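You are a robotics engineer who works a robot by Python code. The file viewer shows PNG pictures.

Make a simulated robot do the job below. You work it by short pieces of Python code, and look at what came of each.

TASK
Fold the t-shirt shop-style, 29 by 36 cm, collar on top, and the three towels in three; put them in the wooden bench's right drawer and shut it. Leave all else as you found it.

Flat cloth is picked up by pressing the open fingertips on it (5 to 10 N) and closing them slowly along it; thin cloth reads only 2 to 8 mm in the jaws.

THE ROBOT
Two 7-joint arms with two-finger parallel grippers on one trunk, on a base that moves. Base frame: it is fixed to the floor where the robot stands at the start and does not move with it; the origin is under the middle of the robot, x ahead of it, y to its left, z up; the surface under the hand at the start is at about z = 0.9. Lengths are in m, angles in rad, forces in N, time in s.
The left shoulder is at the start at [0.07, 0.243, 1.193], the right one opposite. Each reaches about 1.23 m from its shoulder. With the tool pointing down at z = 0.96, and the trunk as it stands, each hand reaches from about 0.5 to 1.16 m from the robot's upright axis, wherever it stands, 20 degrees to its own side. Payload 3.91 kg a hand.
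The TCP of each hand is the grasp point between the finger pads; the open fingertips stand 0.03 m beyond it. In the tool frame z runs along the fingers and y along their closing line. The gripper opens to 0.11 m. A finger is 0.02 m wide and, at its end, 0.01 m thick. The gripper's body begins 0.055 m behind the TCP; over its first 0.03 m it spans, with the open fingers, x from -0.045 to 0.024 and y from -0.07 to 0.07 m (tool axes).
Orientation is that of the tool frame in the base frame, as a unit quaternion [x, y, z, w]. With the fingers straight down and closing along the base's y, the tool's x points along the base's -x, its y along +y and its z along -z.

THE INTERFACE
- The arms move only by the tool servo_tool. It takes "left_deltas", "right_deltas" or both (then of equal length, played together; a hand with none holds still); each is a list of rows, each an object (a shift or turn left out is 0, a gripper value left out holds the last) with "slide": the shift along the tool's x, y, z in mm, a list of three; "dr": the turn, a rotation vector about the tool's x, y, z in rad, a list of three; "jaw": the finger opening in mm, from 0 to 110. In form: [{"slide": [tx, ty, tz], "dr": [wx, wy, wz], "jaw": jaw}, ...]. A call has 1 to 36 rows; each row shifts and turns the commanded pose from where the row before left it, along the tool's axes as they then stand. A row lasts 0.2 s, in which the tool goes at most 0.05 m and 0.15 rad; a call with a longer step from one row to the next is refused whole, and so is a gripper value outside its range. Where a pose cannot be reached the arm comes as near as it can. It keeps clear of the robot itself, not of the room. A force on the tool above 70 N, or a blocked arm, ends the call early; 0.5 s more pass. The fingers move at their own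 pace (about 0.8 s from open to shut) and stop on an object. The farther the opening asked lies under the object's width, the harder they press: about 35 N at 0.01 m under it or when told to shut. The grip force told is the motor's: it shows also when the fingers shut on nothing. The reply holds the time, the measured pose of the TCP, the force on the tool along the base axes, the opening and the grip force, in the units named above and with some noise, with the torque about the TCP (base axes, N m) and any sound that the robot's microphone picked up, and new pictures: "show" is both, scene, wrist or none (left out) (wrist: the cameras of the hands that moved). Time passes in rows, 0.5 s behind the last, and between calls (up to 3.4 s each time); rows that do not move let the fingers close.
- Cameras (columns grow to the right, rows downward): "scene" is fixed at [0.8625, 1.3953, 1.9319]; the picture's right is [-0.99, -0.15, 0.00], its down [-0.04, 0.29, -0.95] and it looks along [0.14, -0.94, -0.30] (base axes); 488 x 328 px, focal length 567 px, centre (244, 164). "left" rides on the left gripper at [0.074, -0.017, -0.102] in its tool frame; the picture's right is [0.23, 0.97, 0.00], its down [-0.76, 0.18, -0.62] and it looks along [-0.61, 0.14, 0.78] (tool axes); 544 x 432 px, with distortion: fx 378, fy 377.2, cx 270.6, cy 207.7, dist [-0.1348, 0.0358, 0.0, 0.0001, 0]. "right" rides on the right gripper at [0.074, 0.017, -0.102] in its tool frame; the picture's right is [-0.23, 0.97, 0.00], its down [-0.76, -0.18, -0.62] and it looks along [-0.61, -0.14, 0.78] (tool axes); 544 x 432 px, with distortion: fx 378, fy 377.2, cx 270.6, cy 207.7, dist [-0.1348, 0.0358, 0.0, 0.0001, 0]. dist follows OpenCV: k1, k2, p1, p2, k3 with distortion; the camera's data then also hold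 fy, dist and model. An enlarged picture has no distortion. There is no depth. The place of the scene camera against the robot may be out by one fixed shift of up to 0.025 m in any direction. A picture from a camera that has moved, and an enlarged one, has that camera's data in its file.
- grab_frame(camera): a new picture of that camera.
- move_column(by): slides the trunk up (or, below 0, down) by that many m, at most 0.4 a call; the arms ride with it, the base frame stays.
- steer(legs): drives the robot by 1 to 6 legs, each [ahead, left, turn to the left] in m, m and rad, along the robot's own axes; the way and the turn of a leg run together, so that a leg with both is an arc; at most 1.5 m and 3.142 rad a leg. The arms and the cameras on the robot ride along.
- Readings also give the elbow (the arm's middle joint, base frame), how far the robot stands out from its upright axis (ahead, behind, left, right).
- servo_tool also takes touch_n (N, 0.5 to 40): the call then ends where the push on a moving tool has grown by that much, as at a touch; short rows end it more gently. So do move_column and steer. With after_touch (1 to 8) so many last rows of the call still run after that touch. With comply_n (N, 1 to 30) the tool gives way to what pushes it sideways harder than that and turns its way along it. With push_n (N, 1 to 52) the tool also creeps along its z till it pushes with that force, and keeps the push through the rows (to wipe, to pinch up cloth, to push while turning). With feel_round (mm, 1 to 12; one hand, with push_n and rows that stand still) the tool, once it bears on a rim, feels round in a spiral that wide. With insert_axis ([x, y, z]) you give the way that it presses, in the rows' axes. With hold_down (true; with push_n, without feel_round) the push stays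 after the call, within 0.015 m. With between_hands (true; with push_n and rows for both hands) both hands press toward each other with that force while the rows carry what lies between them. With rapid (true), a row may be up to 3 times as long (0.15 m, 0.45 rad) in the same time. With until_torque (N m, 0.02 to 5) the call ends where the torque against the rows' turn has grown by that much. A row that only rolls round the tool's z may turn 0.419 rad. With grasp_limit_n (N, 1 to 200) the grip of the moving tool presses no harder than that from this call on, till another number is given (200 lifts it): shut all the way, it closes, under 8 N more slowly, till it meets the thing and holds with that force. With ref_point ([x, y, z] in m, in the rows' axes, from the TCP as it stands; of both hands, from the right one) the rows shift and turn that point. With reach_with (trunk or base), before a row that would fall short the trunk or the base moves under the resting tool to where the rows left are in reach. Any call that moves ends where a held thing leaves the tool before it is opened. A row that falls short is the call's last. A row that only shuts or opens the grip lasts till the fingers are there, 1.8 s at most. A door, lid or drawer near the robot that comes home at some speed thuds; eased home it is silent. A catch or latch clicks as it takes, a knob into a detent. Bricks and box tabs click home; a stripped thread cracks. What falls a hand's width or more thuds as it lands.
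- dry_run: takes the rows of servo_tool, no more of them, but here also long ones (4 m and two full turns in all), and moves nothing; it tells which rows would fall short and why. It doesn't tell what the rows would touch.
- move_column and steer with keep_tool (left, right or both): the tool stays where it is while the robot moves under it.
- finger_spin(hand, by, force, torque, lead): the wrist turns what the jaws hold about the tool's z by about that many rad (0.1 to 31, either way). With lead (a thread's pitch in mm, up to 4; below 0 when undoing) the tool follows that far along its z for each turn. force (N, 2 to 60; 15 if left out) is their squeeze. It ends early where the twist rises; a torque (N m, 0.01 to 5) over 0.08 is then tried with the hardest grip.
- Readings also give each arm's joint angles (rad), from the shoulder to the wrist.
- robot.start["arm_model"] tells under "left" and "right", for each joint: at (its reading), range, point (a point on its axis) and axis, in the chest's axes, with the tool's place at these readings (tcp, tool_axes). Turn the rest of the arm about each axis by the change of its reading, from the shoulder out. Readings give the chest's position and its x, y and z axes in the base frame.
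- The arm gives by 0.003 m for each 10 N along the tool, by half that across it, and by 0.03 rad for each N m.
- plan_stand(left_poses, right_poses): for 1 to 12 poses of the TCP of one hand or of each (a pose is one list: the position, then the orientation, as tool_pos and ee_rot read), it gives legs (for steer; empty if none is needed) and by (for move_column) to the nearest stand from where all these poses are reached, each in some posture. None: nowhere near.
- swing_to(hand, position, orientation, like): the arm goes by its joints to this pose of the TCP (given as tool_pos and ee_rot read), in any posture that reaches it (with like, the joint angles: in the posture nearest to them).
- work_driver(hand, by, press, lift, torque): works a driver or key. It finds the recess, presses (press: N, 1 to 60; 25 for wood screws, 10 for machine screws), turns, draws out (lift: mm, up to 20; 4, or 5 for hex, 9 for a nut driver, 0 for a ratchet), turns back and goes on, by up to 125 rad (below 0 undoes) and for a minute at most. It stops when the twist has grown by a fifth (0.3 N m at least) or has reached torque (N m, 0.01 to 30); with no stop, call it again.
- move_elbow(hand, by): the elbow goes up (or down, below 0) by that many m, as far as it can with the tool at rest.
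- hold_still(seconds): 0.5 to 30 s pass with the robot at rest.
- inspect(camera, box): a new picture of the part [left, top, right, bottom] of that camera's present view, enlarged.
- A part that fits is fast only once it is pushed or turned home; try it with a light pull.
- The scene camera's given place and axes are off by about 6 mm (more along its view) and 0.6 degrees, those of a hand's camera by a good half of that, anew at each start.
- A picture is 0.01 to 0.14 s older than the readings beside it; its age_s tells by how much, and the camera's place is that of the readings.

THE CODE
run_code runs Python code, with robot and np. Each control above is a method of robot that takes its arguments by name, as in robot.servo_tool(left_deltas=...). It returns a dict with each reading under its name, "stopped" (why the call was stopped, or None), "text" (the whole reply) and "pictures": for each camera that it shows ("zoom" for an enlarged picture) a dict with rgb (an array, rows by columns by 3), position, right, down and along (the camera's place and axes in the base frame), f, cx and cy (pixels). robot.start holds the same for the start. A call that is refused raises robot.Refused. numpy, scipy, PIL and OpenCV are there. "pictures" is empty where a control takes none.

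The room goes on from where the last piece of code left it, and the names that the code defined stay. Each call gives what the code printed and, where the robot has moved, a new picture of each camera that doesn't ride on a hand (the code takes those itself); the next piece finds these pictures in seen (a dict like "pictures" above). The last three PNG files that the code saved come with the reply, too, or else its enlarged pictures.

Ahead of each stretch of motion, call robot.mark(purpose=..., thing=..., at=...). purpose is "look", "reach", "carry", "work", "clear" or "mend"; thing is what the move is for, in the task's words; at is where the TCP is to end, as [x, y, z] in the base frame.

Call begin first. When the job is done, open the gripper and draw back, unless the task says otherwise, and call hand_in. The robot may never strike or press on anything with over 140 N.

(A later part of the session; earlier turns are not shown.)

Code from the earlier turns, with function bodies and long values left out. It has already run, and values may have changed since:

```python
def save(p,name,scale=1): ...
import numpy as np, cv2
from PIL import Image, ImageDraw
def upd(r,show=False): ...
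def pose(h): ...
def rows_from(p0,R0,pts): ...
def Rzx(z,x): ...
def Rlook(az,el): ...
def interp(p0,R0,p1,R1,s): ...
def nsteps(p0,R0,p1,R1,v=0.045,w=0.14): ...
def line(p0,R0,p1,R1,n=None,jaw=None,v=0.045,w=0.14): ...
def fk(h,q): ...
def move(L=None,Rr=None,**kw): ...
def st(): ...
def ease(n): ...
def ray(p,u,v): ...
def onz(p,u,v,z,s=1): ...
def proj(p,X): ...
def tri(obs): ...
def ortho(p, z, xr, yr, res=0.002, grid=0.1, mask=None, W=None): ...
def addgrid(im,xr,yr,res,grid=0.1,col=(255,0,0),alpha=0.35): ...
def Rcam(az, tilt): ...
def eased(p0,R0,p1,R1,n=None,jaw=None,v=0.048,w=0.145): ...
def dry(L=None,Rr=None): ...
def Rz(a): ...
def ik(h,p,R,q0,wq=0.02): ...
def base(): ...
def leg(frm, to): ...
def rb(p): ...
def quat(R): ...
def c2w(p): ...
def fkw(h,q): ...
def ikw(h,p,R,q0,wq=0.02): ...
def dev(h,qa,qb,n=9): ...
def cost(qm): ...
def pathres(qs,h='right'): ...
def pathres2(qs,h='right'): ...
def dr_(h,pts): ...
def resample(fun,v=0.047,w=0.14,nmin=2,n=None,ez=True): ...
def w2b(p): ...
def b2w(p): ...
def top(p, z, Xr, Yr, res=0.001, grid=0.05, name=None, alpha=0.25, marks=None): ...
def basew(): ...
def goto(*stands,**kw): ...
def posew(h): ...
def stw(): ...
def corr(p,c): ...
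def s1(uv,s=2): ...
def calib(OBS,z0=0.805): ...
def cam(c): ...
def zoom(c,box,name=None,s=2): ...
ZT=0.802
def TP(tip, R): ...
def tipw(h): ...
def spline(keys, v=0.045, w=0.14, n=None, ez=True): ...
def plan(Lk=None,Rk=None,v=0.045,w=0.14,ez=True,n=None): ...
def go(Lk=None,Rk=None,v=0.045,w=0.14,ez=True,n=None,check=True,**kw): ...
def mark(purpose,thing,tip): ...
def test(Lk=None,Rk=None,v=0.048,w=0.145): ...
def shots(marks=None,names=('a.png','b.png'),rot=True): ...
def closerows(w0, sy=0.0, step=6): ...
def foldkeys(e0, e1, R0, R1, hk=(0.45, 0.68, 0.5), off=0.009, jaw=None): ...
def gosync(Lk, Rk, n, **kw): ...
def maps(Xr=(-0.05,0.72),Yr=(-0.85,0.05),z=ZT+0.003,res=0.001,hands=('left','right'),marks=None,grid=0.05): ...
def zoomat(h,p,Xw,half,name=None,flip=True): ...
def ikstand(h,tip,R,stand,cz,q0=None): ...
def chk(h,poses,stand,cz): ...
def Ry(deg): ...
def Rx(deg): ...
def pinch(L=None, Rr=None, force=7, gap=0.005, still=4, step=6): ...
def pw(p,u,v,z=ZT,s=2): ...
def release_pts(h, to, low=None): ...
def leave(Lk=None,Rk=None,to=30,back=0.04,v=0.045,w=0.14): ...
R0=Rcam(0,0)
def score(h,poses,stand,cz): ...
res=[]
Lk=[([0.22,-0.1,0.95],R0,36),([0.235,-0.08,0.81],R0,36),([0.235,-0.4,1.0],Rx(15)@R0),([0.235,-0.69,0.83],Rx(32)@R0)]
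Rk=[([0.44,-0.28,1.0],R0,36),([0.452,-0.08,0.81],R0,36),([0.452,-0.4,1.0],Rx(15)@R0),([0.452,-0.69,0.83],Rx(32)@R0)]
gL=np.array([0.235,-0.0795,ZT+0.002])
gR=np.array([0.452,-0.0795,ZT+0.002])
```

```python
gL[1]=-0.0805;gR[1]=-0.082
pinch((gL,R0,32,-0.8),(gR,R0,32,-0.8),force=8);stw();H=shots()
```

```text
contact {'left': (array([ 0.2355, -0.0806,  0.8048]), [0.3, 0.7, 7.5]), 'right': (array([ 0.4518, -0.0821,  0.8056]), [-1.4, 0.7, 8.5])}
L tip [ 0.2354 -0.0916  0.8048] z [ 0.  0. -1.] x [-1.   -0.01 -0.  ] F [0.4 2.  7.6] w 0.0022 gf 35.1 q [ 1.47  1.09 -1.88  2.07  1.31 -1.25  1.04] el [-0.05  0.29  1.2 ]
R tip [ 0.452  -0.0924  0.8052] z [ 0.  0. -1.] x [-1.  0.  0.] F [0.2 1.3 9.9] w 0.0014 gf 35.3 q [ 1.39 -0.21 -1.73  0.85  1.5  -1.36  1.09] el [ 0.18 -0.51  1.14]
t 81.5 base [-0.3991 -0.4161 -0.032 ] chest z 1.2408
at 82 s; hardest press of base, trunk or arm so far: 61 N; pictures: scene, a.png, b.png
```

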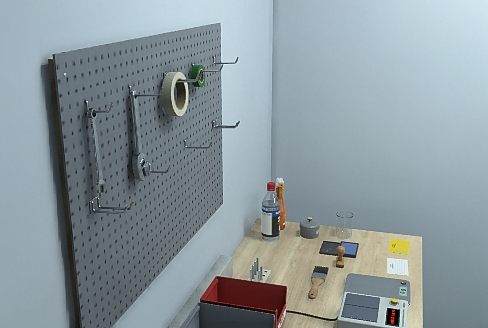

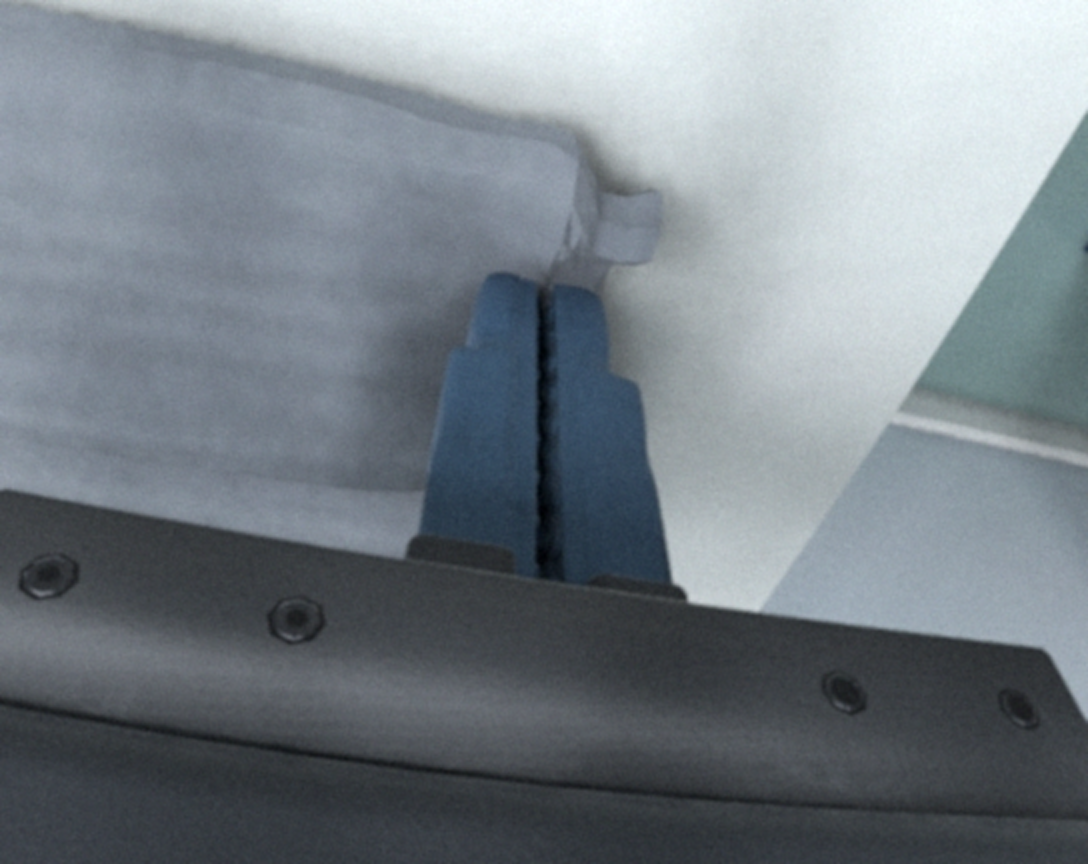

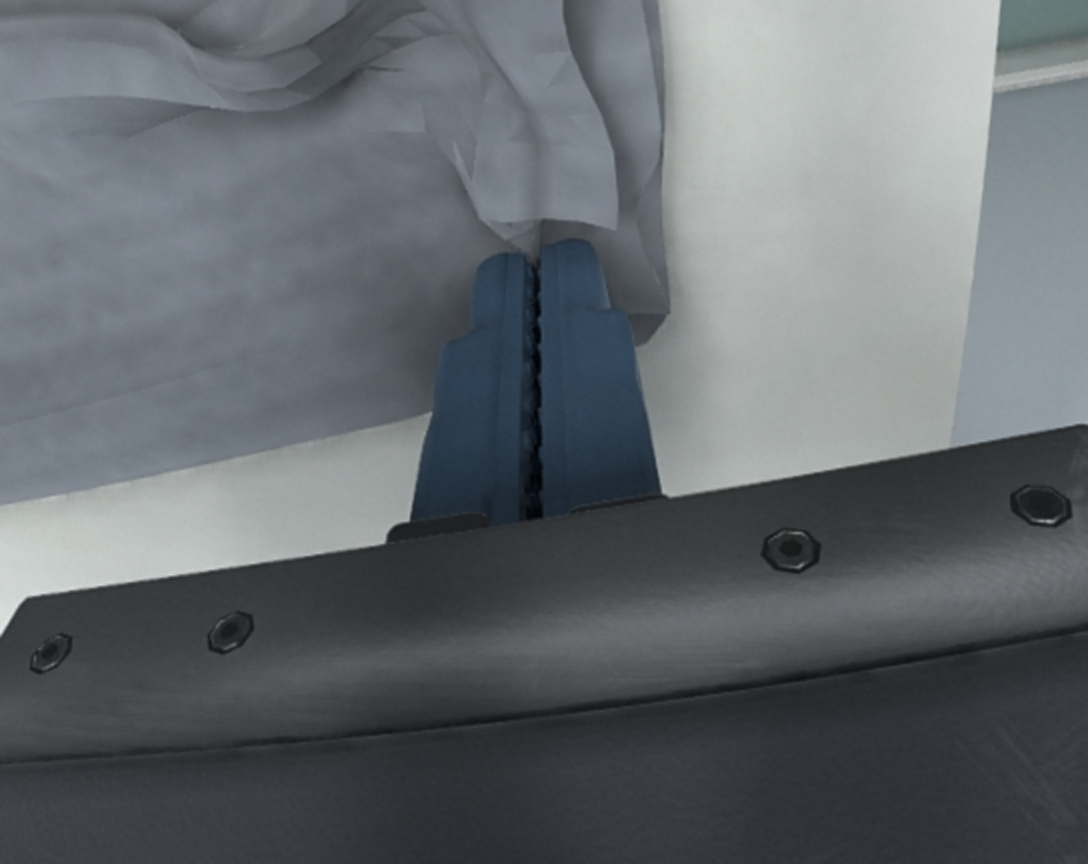

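```python
pl,Rl=tipw('left');pr,Rr=tipw('right')
mark('work','t-shirt: fold the hem up to the shoulders',[0.235,-0.69,0.83])
go([(pl+[0,-0.02,0.045],Rl)],[(pr+[0,-0.02,0.045],Rr)],n=5);stw();H=shots()
```

```text
L tip [ 0.2353 -0.1114  0.8476] z [ 0.  0. -1.] x [-1.   -0.01 -0.  ] F [-0.2  0.1 -0.2] w 0.0022 gf 34.9 q [ 1.5   1.08 -1.84  2.11  1.36 -1.31  1.07] el [-0.04  0.28  1.21]
R tip [ 0.4512 -0.1133  0.8472] z [ 0. -0. -1.] x [-1.  0. -0.] F [0.2 0.3 0. ] w 0.0014 gf 34.9 q [ 1.43 -0.15 -1.69  0.97  1.5  -1.4   1.13] el [ 0.19 -0.55  1.16]
t 83.1 base [-0.3991 -0.4161 -0.032 ] chest z 1.2408
at 83 s; hardest press of base, trunk or arm so far: 61 N; pictures: scene, a.png, b.png
```

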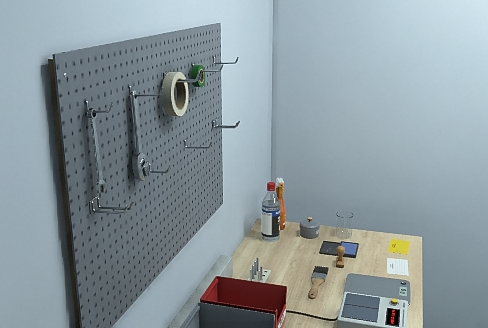

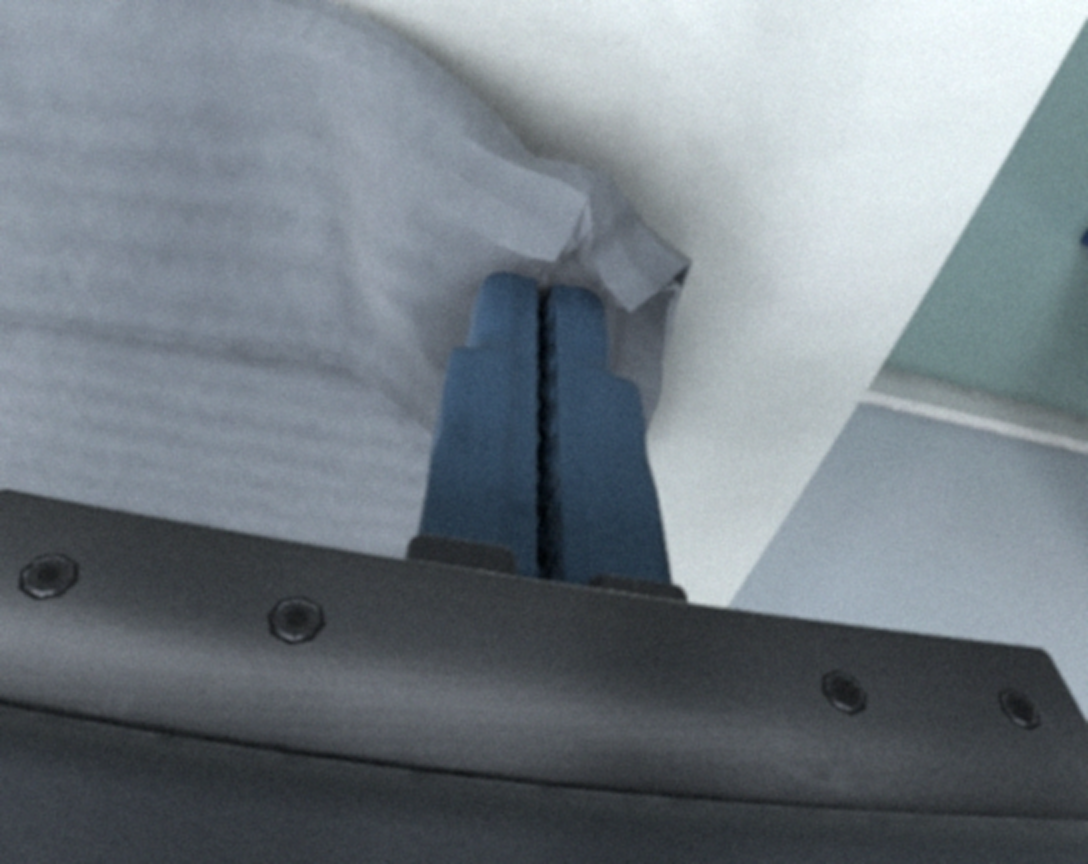

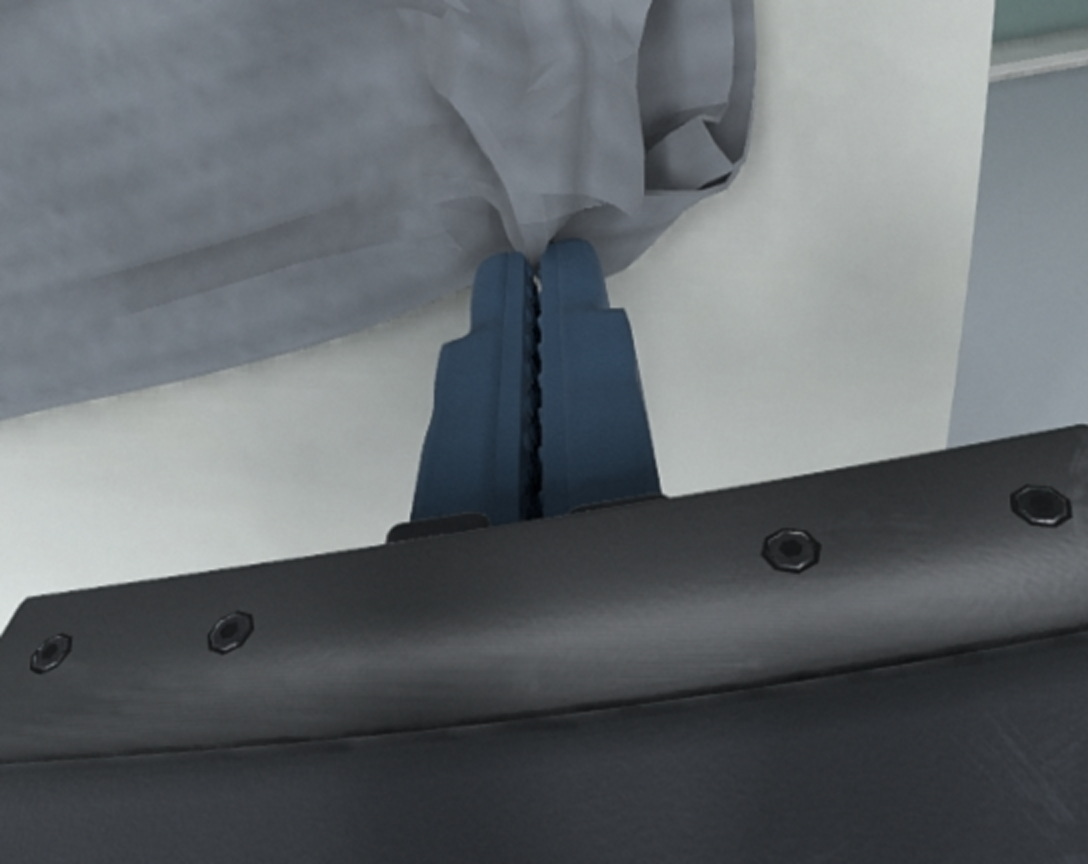

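```python
def zb(h,box,name,flip=False):
    z=zoom(h,box);im=Image.fromarray(z['rgb']).resize((1088,870),Image.LANCZOS);(im.rotate(180) if flip else im).save(name);return z
zb('left',[190,50,370,210],'a.png');zb('right',[190,0,390,160],'b.png')
for uv in[(690,265),(660,400),(430,50),(330,5)]: print('L',pw(H['left'],*uv,ZT+0.003))
for uv in[(755,20),(742,165),(0,416),(250,355)]: print('R',pw(H['right'],*uv,ZT+0.003))
```

```text
L [ 0.2346 -0.0716  0.805 ]
L [ 0.2775 -0.0649  0.805 ]
L [ 0.1986 -0.1436  0.805 ]
L [ 0.1939 -0.1657  0.805 ]
R [ 0.4184 -0.059   0.805 ]
R [ 0.4508 -0.0648  0.805 ]
R [ 0.4755 -0.2956  0.805 ]
R [ 0.4742 -0.2041  0.805 ]
at 83 s; hardest press of base, trunk or arm so far: 61 N; pictures: a.png, b.png
```

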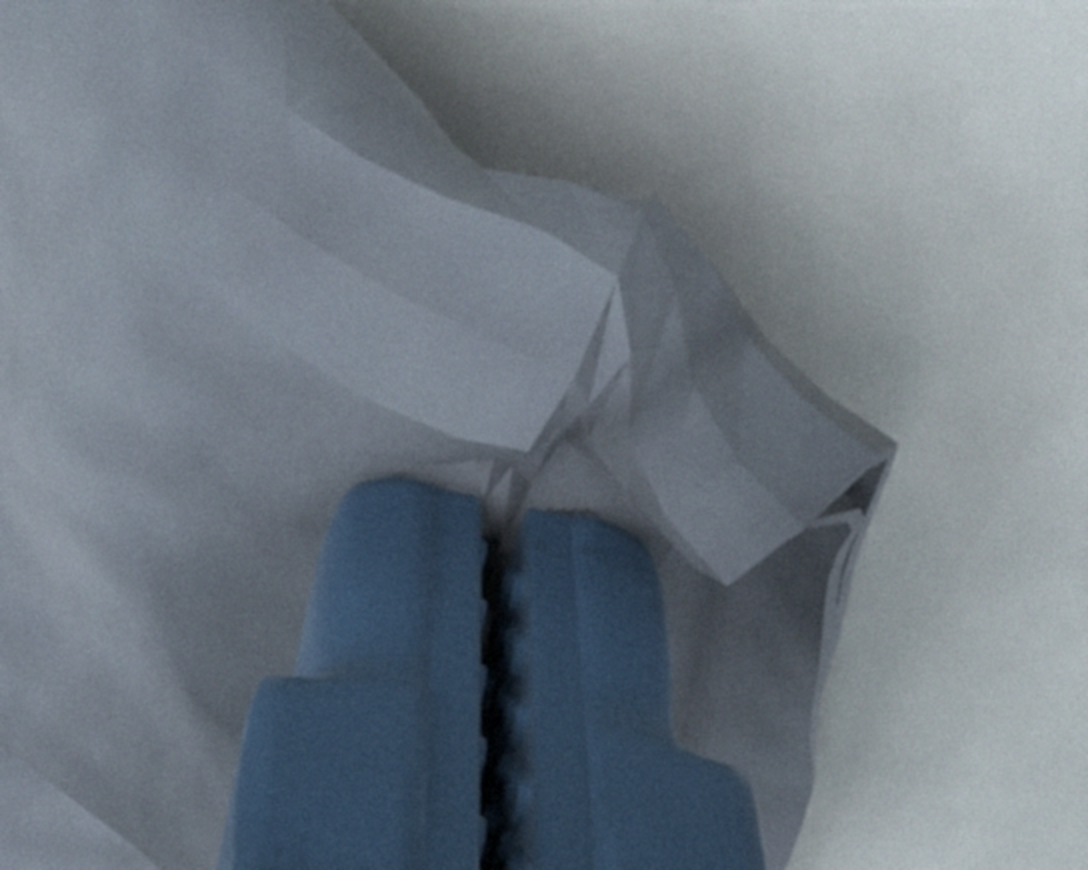

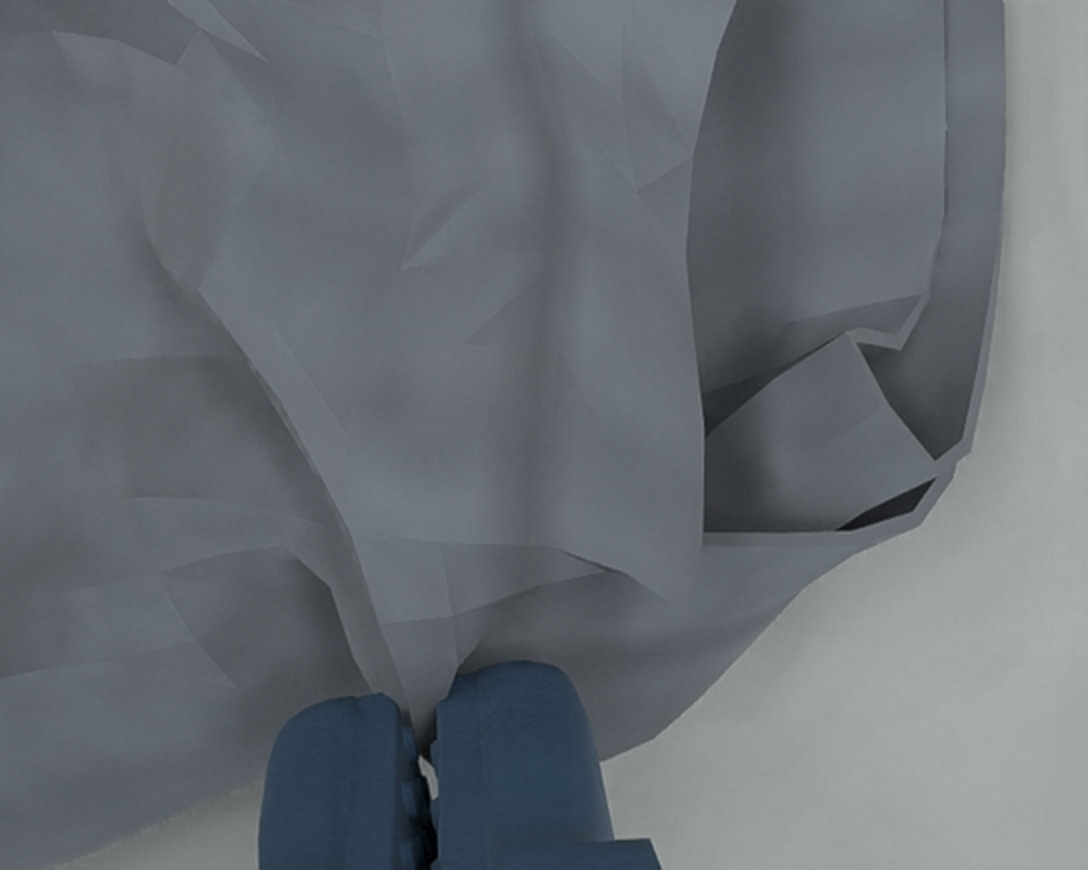

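```python
pl,Rl=tipw('left');pr,Rr=tipw('right')
mark('mend','t-shirt: slide the hem over the table end',[0.235,-0.005,0.82])
go([([0.233,-0.098,0.820],Rl)],[([0.454,-0.099,0.820],Rr)],n=4)
b=basew();goto((b[0],b[1]+0.095,b[2]));stw();H=shots()
```

```text
L tip [ 0.2334 -0.0015  0.819 ] z [ 0. -0. -1.] x [-1.   -0.01 -0.  ] F [-0.6 -0.2  0.1] w 0.0022 gf 34.7 q [ 1.48  1.09 -1.87  2.09  1.33 -1.26  1.05] el [-0.05  0.38  1.21]
R tip [ 0.4543 -0.0022  0.819 ] z [-0. -0. -1.] x [-1.  0.  0.] F [-0.   0.2 -0.2] w 0.0014 gf 34.7 q [ 1.4  -0.19 -1.72  0.88  1.51 -1.37  1.1 ] el [ 0.19 -0.43  1.15]
t 86.3 base [-0.3962 -0.3211 -0.1466] chest z 1.2406
at 87 s; hardest press of base, trunk or arm so far: 61 N; pictures: scene, a.png, b.png
```

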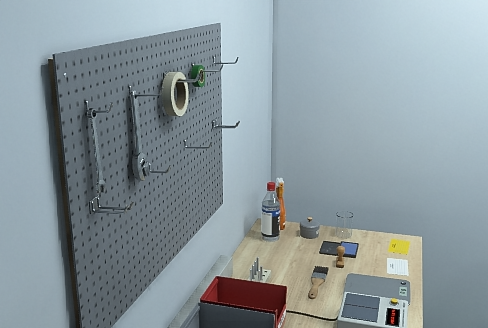

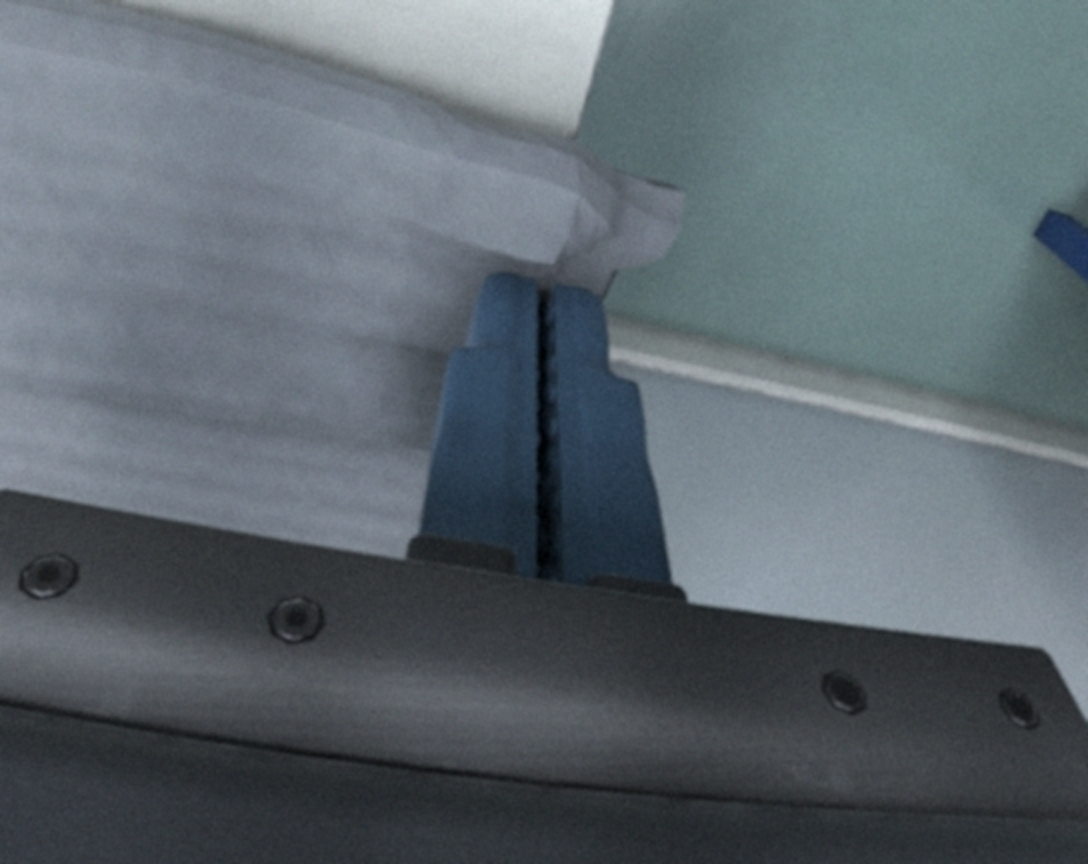

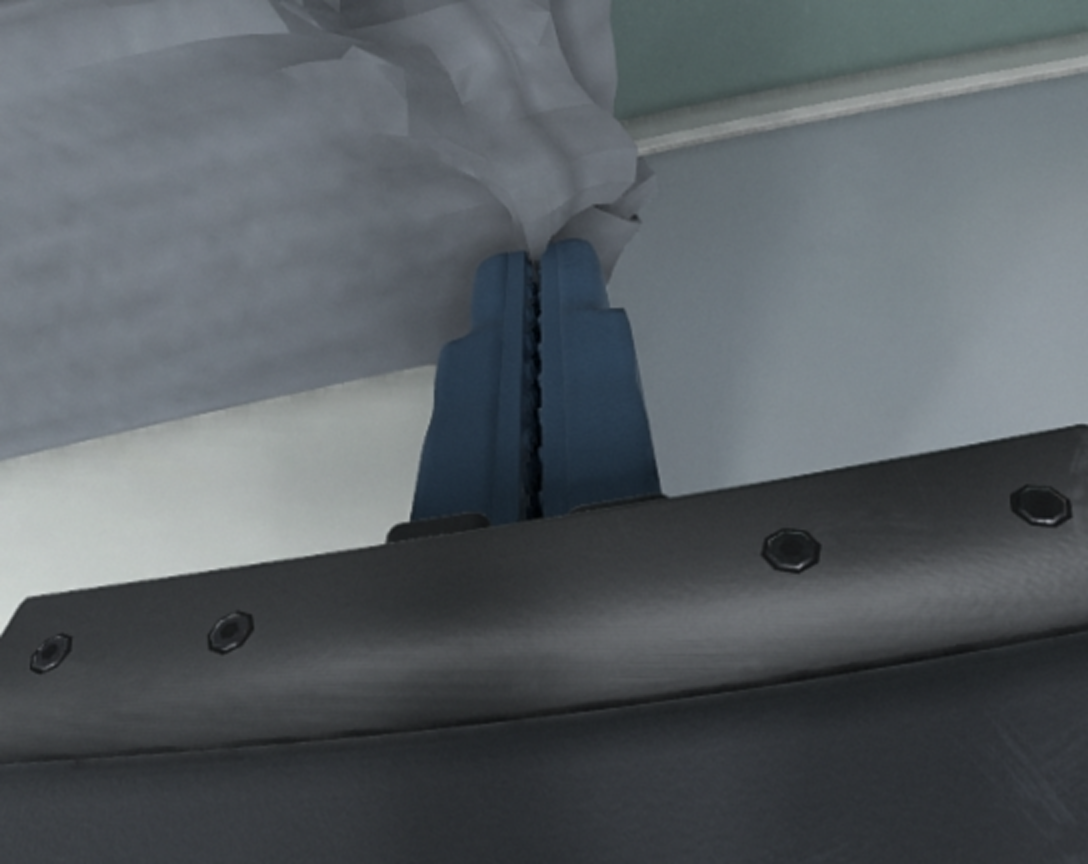

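```python
pl,Rl=tipw('left');pr,Rr=tipw('right')
go([(pl+[0,0.011,-0.003],Rl)],[(pr+[0,0.011,-0.003],Rr)],n=3)
mark('clear','t-shirt',[0.21,0.02,0.95])
leave([([0.20,0.02,0.95],R0,45)],[([0.42,0.0,0.95],R0,45)],to=30,back=0.03)
mark('reach','t-shirt: overhanging hem',[0.20,0.02,0.95])
goto((-0.40,-0.03,0),keep_tool='both');stw()
H=shots()
top(H['right'],ZT+0.003,(0.3,0.6),(-0.25,0.1),0.0005,0.025,'c.png');
```

```text
L tip [0.2002 0.025  0.9503] z [-0.  0. -1.] x [-1. -0.  0.] F [0.  0.  0.2] w 0.045 gf 0.0 q [ 1.61  0.65 -1.74  2.15  1.5  -1.43  1.51] el [0.12 0.51 1.25]
R tip [0.4201 0.005  0.9507] z [ 0. -0. -1.] x [-1. -0. -0.] F [0.2 0.4 0.1] w 0.0454 gf 0.0 q [ 1.56  0.39 -1.66  1.57  1.54 -1.47  1.18] el [ 0.18 -0.44  1.23]
t 98.0 base [-0.3992 -0.024   0.4837] chest z 1.2386
at 98 s; hardest press of base, trunk or arm so far: 61 N; pictures: scene, a.png, b.png, c.png
```

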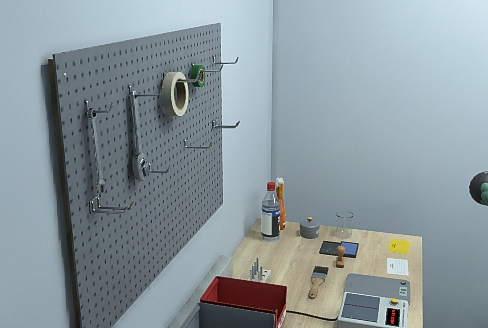

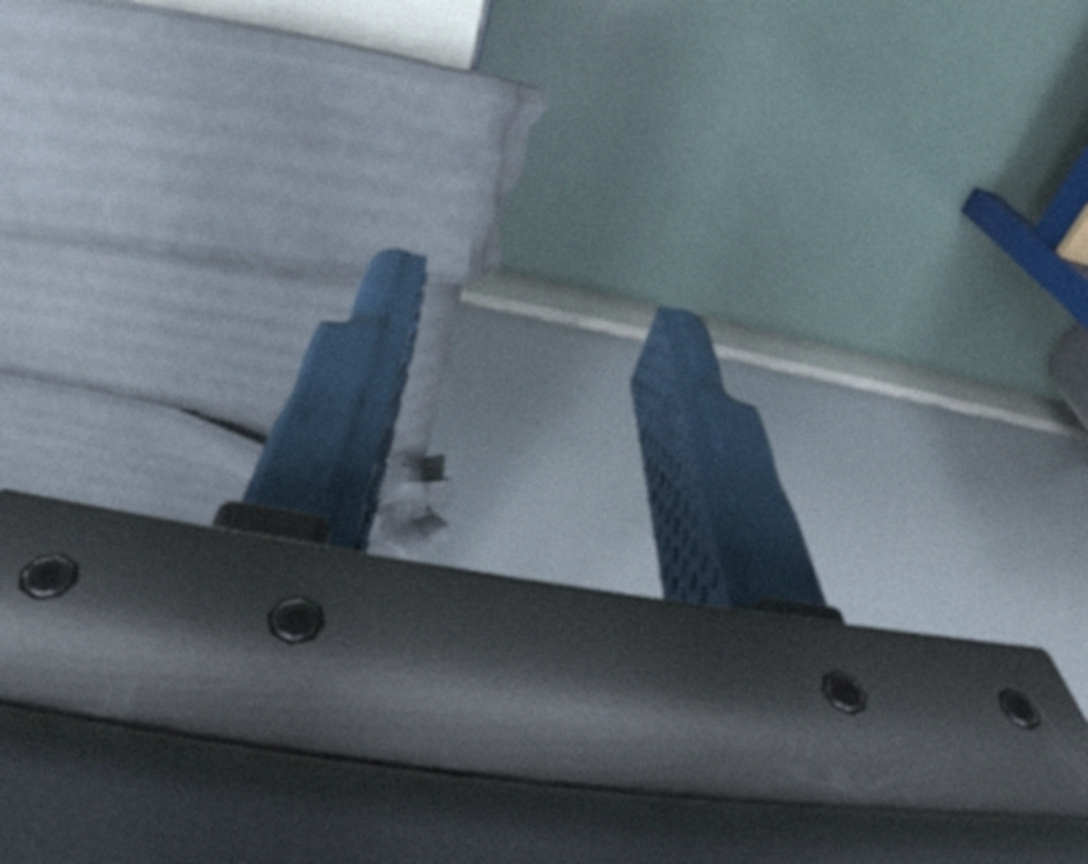

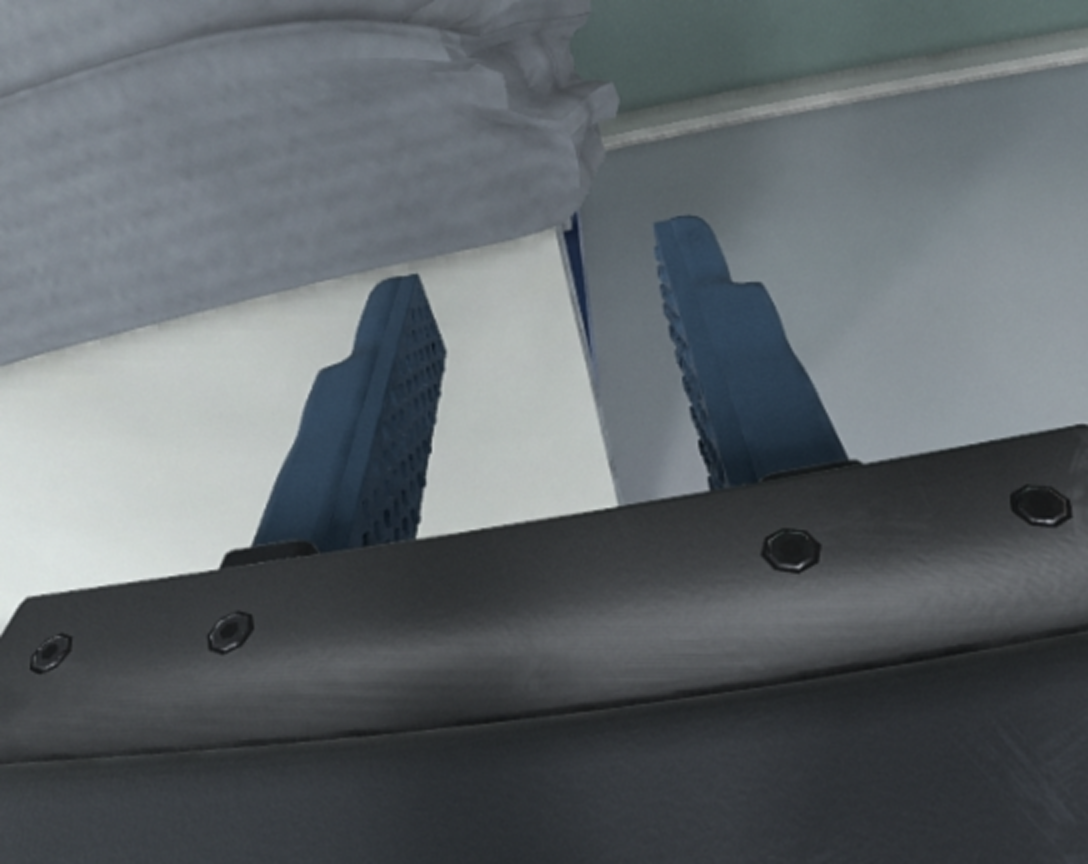

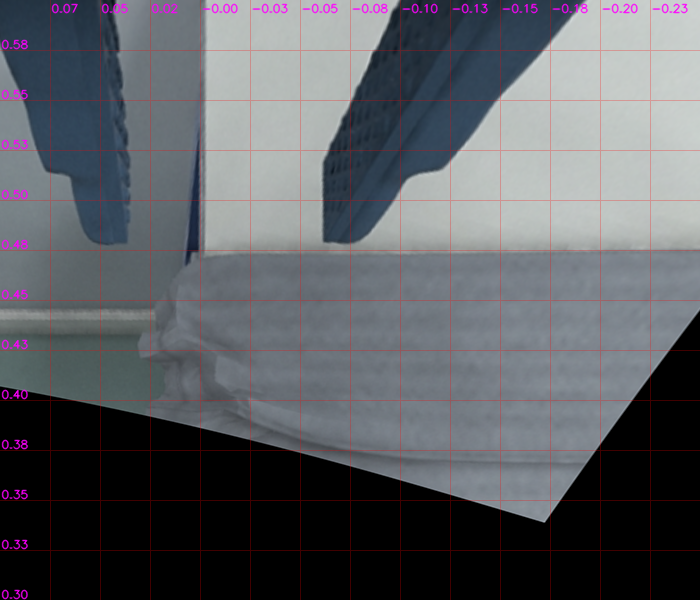

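```python
za=zb('left',[180,10,330,160],'a.png');zb_=zb('right',[210,0,350,130],'b.png');zc=zb('left',[150,180,270,290],'c.png')
print([pw(H['left'],*uv,ZT) for uv in[(486,0),(474,66)]],[pw(H['right'],*uv,ZT) for uv in[(556,232),(618,500)]])
for nm,uv in[('near corner',(546,97)),('flap end',(498,268)),('hem mid',(460,290)),('hem',(428,440))]:
    print(nm,[pw(H['left'],*uv,z) for z in(0.803,0.79,0.775)])
print(tri([(H['left'],446,520,2),(H['right'],614,90,2)])[1],b2w(tri([(H['left'],446,520,2),(H['right'],614,90,2)])[0]))
```

```text
[array([0.1676, 0.0003, 0.802 ]), array([0.19  , 0.0005, 0.802 ])] [array([ 0.4755, -0.002 ,  0.802 ]), array([ 0.6308, -0.0022,  0.802 ])]
near corner [array([0.1947, 0.0276, 0.803 ]), array([0.198 , 0.0286, 0.79  ]), array([0.2019, 0.0297, 0.775 ])]
flap end [array([0.2658, 0.0247, 0.803 ]), array([0.2725, 0.0255, 0.79  ]), array([0.2803, 0.0265, 0.775 ])]
hem mid [array([0.2793, 0.0114, 0.803 ]), array([0.2867, 0.0116, 0.79  ]), array([0.2952, 0.0118, 0.775 ])]
hem [array([0.3636, 0.01  , 0.803 ]), array([0.3749, 0.0102, 0.79  ]), array([0.3879, 0.0103, 0.775 ])]
[0.0015, 0.0015] [0.4279 0.0292 0.7924]
at 98 s; hardest press of base, trunk or arm so far: 61 N; pictures: a.png, b.png, c.png
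```

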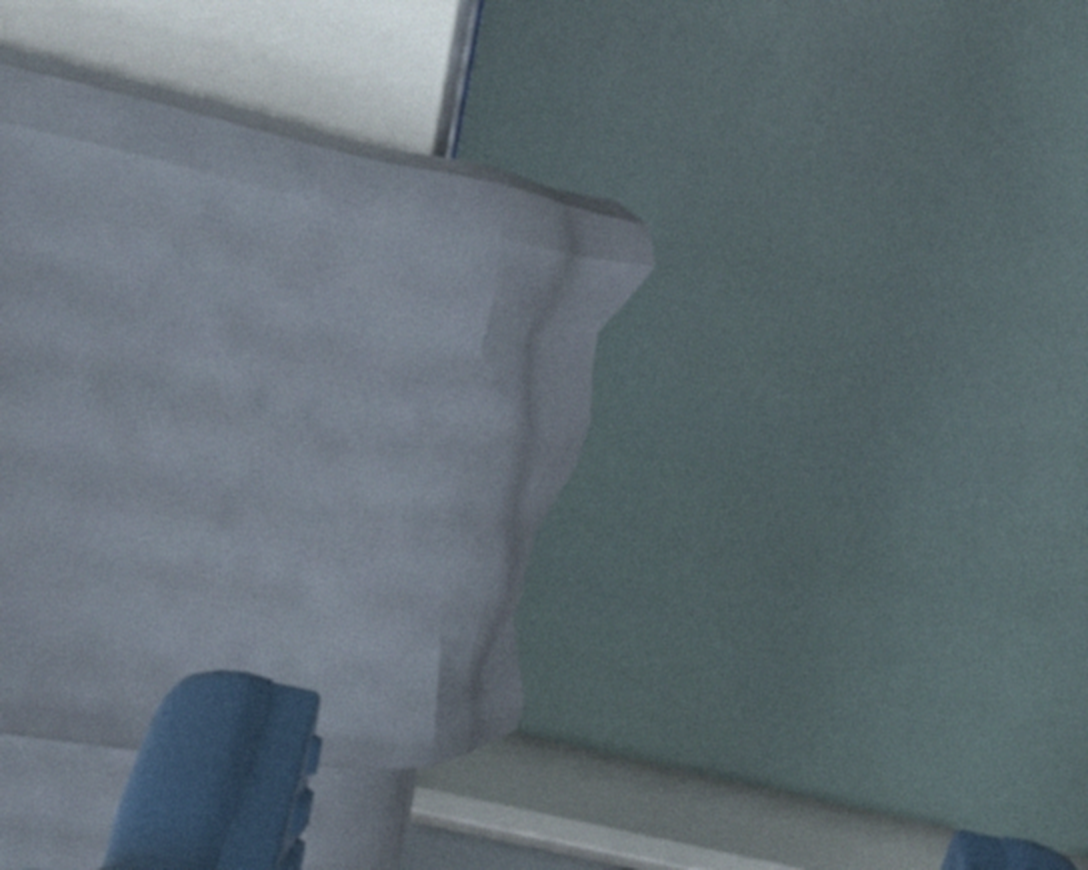

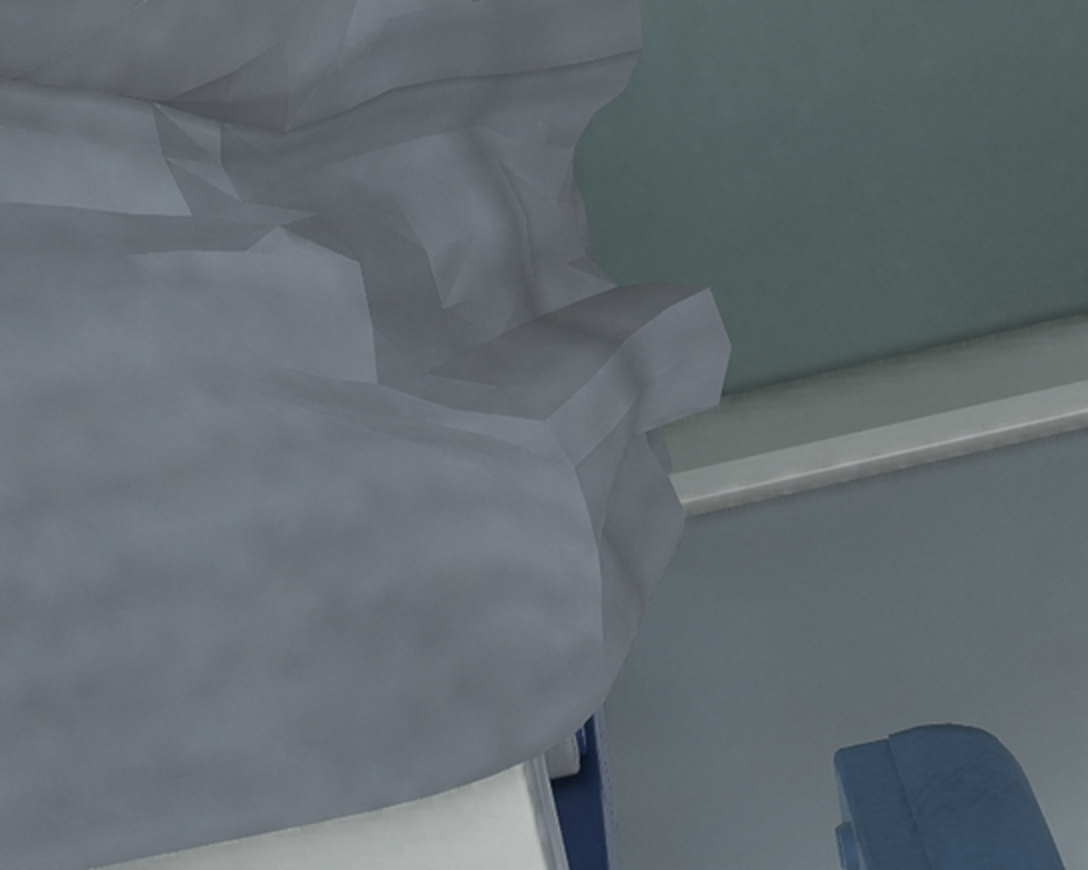

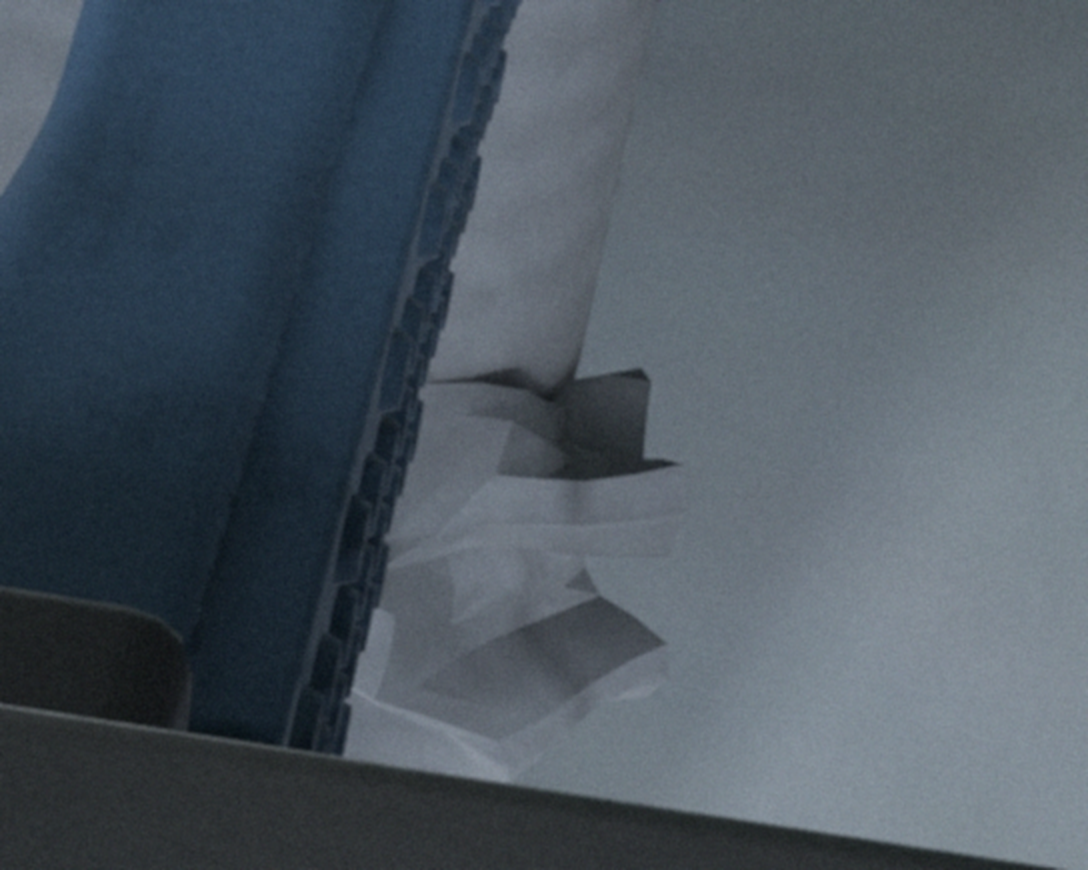

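```python
stand=tuple(basew())
RG=Rx(-52)@R0
print(RG)
def edgepose(X,Yl,zl,w,R):
    # lower fingertip's pad edge at (Yl,zl), opening w: middle of the tips
    up=R[:,1]*np.sign(R[2,1]);return np.array([X,Yl,zl])+up*w/2000
for h,X in(('left',0.225),('right',0.452)):
    chk(h,[(edgepose(X,0.045,0.76,70,RG),RG),(edgepose(X,0.003,0.757,70,RG),RG),([X,0.002,0.803],RG),([X,0.27,0.99],Rx(-20)@R0),([X,0,1.02],Rx(10)@R0),([X,-0.29,0.83],Rx(32)@R0)],stand,1.24)
def seq(X): return [(edgepose(X,0.06,0.80,70,RG),RG,70),(edgepose(X,0.003,0.757,70,RG),RG),([X,0.002,0.803],RG),([X,0.27,0.99],Rx(-20)@R0),([X,0,1.02],Rx(10)@R0),([X,-0.29,0.83],Rx(32)@R0)]
gosync(seq(0.225),seq(0.452),20,dryonly=True)
```

```text
[[-1.      0.      0.    ]
 [ 0.      0.6157 -0.788 ]
 [ 0.     -0.788  -0.6157]]
   l [0.225 0.023 0.788] q [ 0.89  0.88 -1.38  1.98  1.66 -0.68  0.75] err 0.000 el [-0.05  0.62  1.02] margin j4 0.53
   l [ 0.225 -0.019  0.785] q [ 0.9   0.81 -1.4   1.97  1.58 -0.67  0.84] err 0.000 el [-0.03  0.59  1.  ] margin j4 0.54
   l [0.225 0.002 0.803] q [ 0.92  0.85 -1.38  2.    1.62 -0.69  0.82] err 0.000 el [-0.04  0.61  1.02] margin j4 0.52
   l [0.225 0.27  0.99 ] q [ 1.24  1.21 -1.28  2.14  1.68 -1.35  0.89] err 0.000 el [-0.13  0.72  1.18] margin j4 0.37
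   l [0.225 0.    1.02 ] q [ 1.51  0.51 -1.51  2.05  1.53 -1.8   1.52] err 0.000 el [0.14 0.46 1.22] margin j6 0.21
   l [ 0.225 -0.29   0.83 ] q [ 1.36 -0.2  -1.77  1.34  1.4  -1.93  1.57] err 0.000 el [0.17 0.08 1.13] margin j6 0.08
   r [0.452 0.023 0.788] q [ 1.37 -0.06 -1.93  0.98  1.17 -1.98  1.08] err 0.000 el [ 0.18 -0.19  1.13] margin j6 0.03
   r [ 0.452 -0.019  0.785] q [ 1.38  0.02 -1.94  1.07  1.17 -1.97  1.1 ] err 0.000 el [ 0.19 -0.23  1.13] margin j6 0.04
   r [0.452 0.002 0.803] q [ 1.39 -0.01 -1.92  1.05  1.18 -1.99  1.09] err 0.000 el [ 0.19 -0.22  1.14] margin j6 0.01
   r [0.452 0.27  0.99 ] q [ 1.52 -0.27 -1.58  0.82  1.37 -1.85  1.08] err 0.000 el [ 0.17 -0.08  1.22] margin j2 0.14
   r [0.452 0.    1.02 ] q [ 1.39  0.43 -1.31  1.53  1.48 -1.59  1.08] err 0.000 el [ 0.16 -0.45  1.17] margin j6 0.42
   r [ 0.452 -0.29   0.83 ] q [ 1.01  0.85 -1.14  1.49  1.7  -1.24  0.48] err 0.000 el [-0.01 -0.65  1.06] margin j6 0.76
42 every row is in reach
at 98 s; hardest press of base, trunk or arm so far: 61 N; pictures: scene
```

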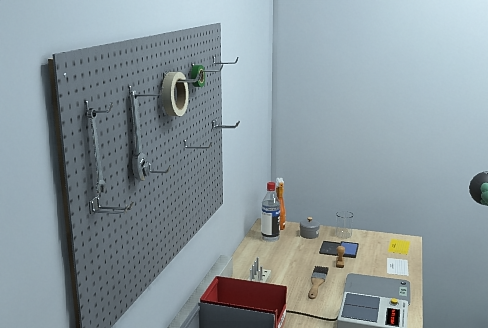

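```python
mark('reach','t-shirt: overhanging hem',[0.225,0.002,0.803])
XL,XR=0.225,0.45
gosync([(edgepose(XL,0.07,0.84,70,RG),Rx(-38)@R0,70),(edgepose(XL,0.055,0.765,70,RG),RG,70)],[(edgepose(XR,0.07,0.84,70,RG),Rx(-38)@R0,70),(edgepose(XR,0.055,0.765,70,RG),RG,70)],10);stw()
H=shots([[X,0,z] for X in(XL,XR) for z in(0.801,0.78,0.76)])
```

```text
L tip [0.2254 0.0324 0.792 ] z [ 0.   -0.79 -0.61] x [-1.  0. -0.] F [-0.  -0.7  0.2] w 0.0698 gf 0.1 q [ 1.08  0.92 -1.58  2.    1.77 -0.57  0.71] el [-0.02  0.62  1.07]
R tip [0.4508 0.0331 0.7922] z [-0.   -0.79 -0.62] x [-1.  0. -0.] F [0.  0.5 0.1] w 0.0706 gf 0.0 q [ 1.46 -0.12 -2.09  0.97  1.36 -1.9   1.11] el [ 0.2  -0.17  1.16]
t 101.2 base [-0.3993 -0.0241  0.4837] chest z 1.2385
at 101 s; hardest press of base, trunk or arm so far: 61 N; pictures: scene, a.png, b.png
```

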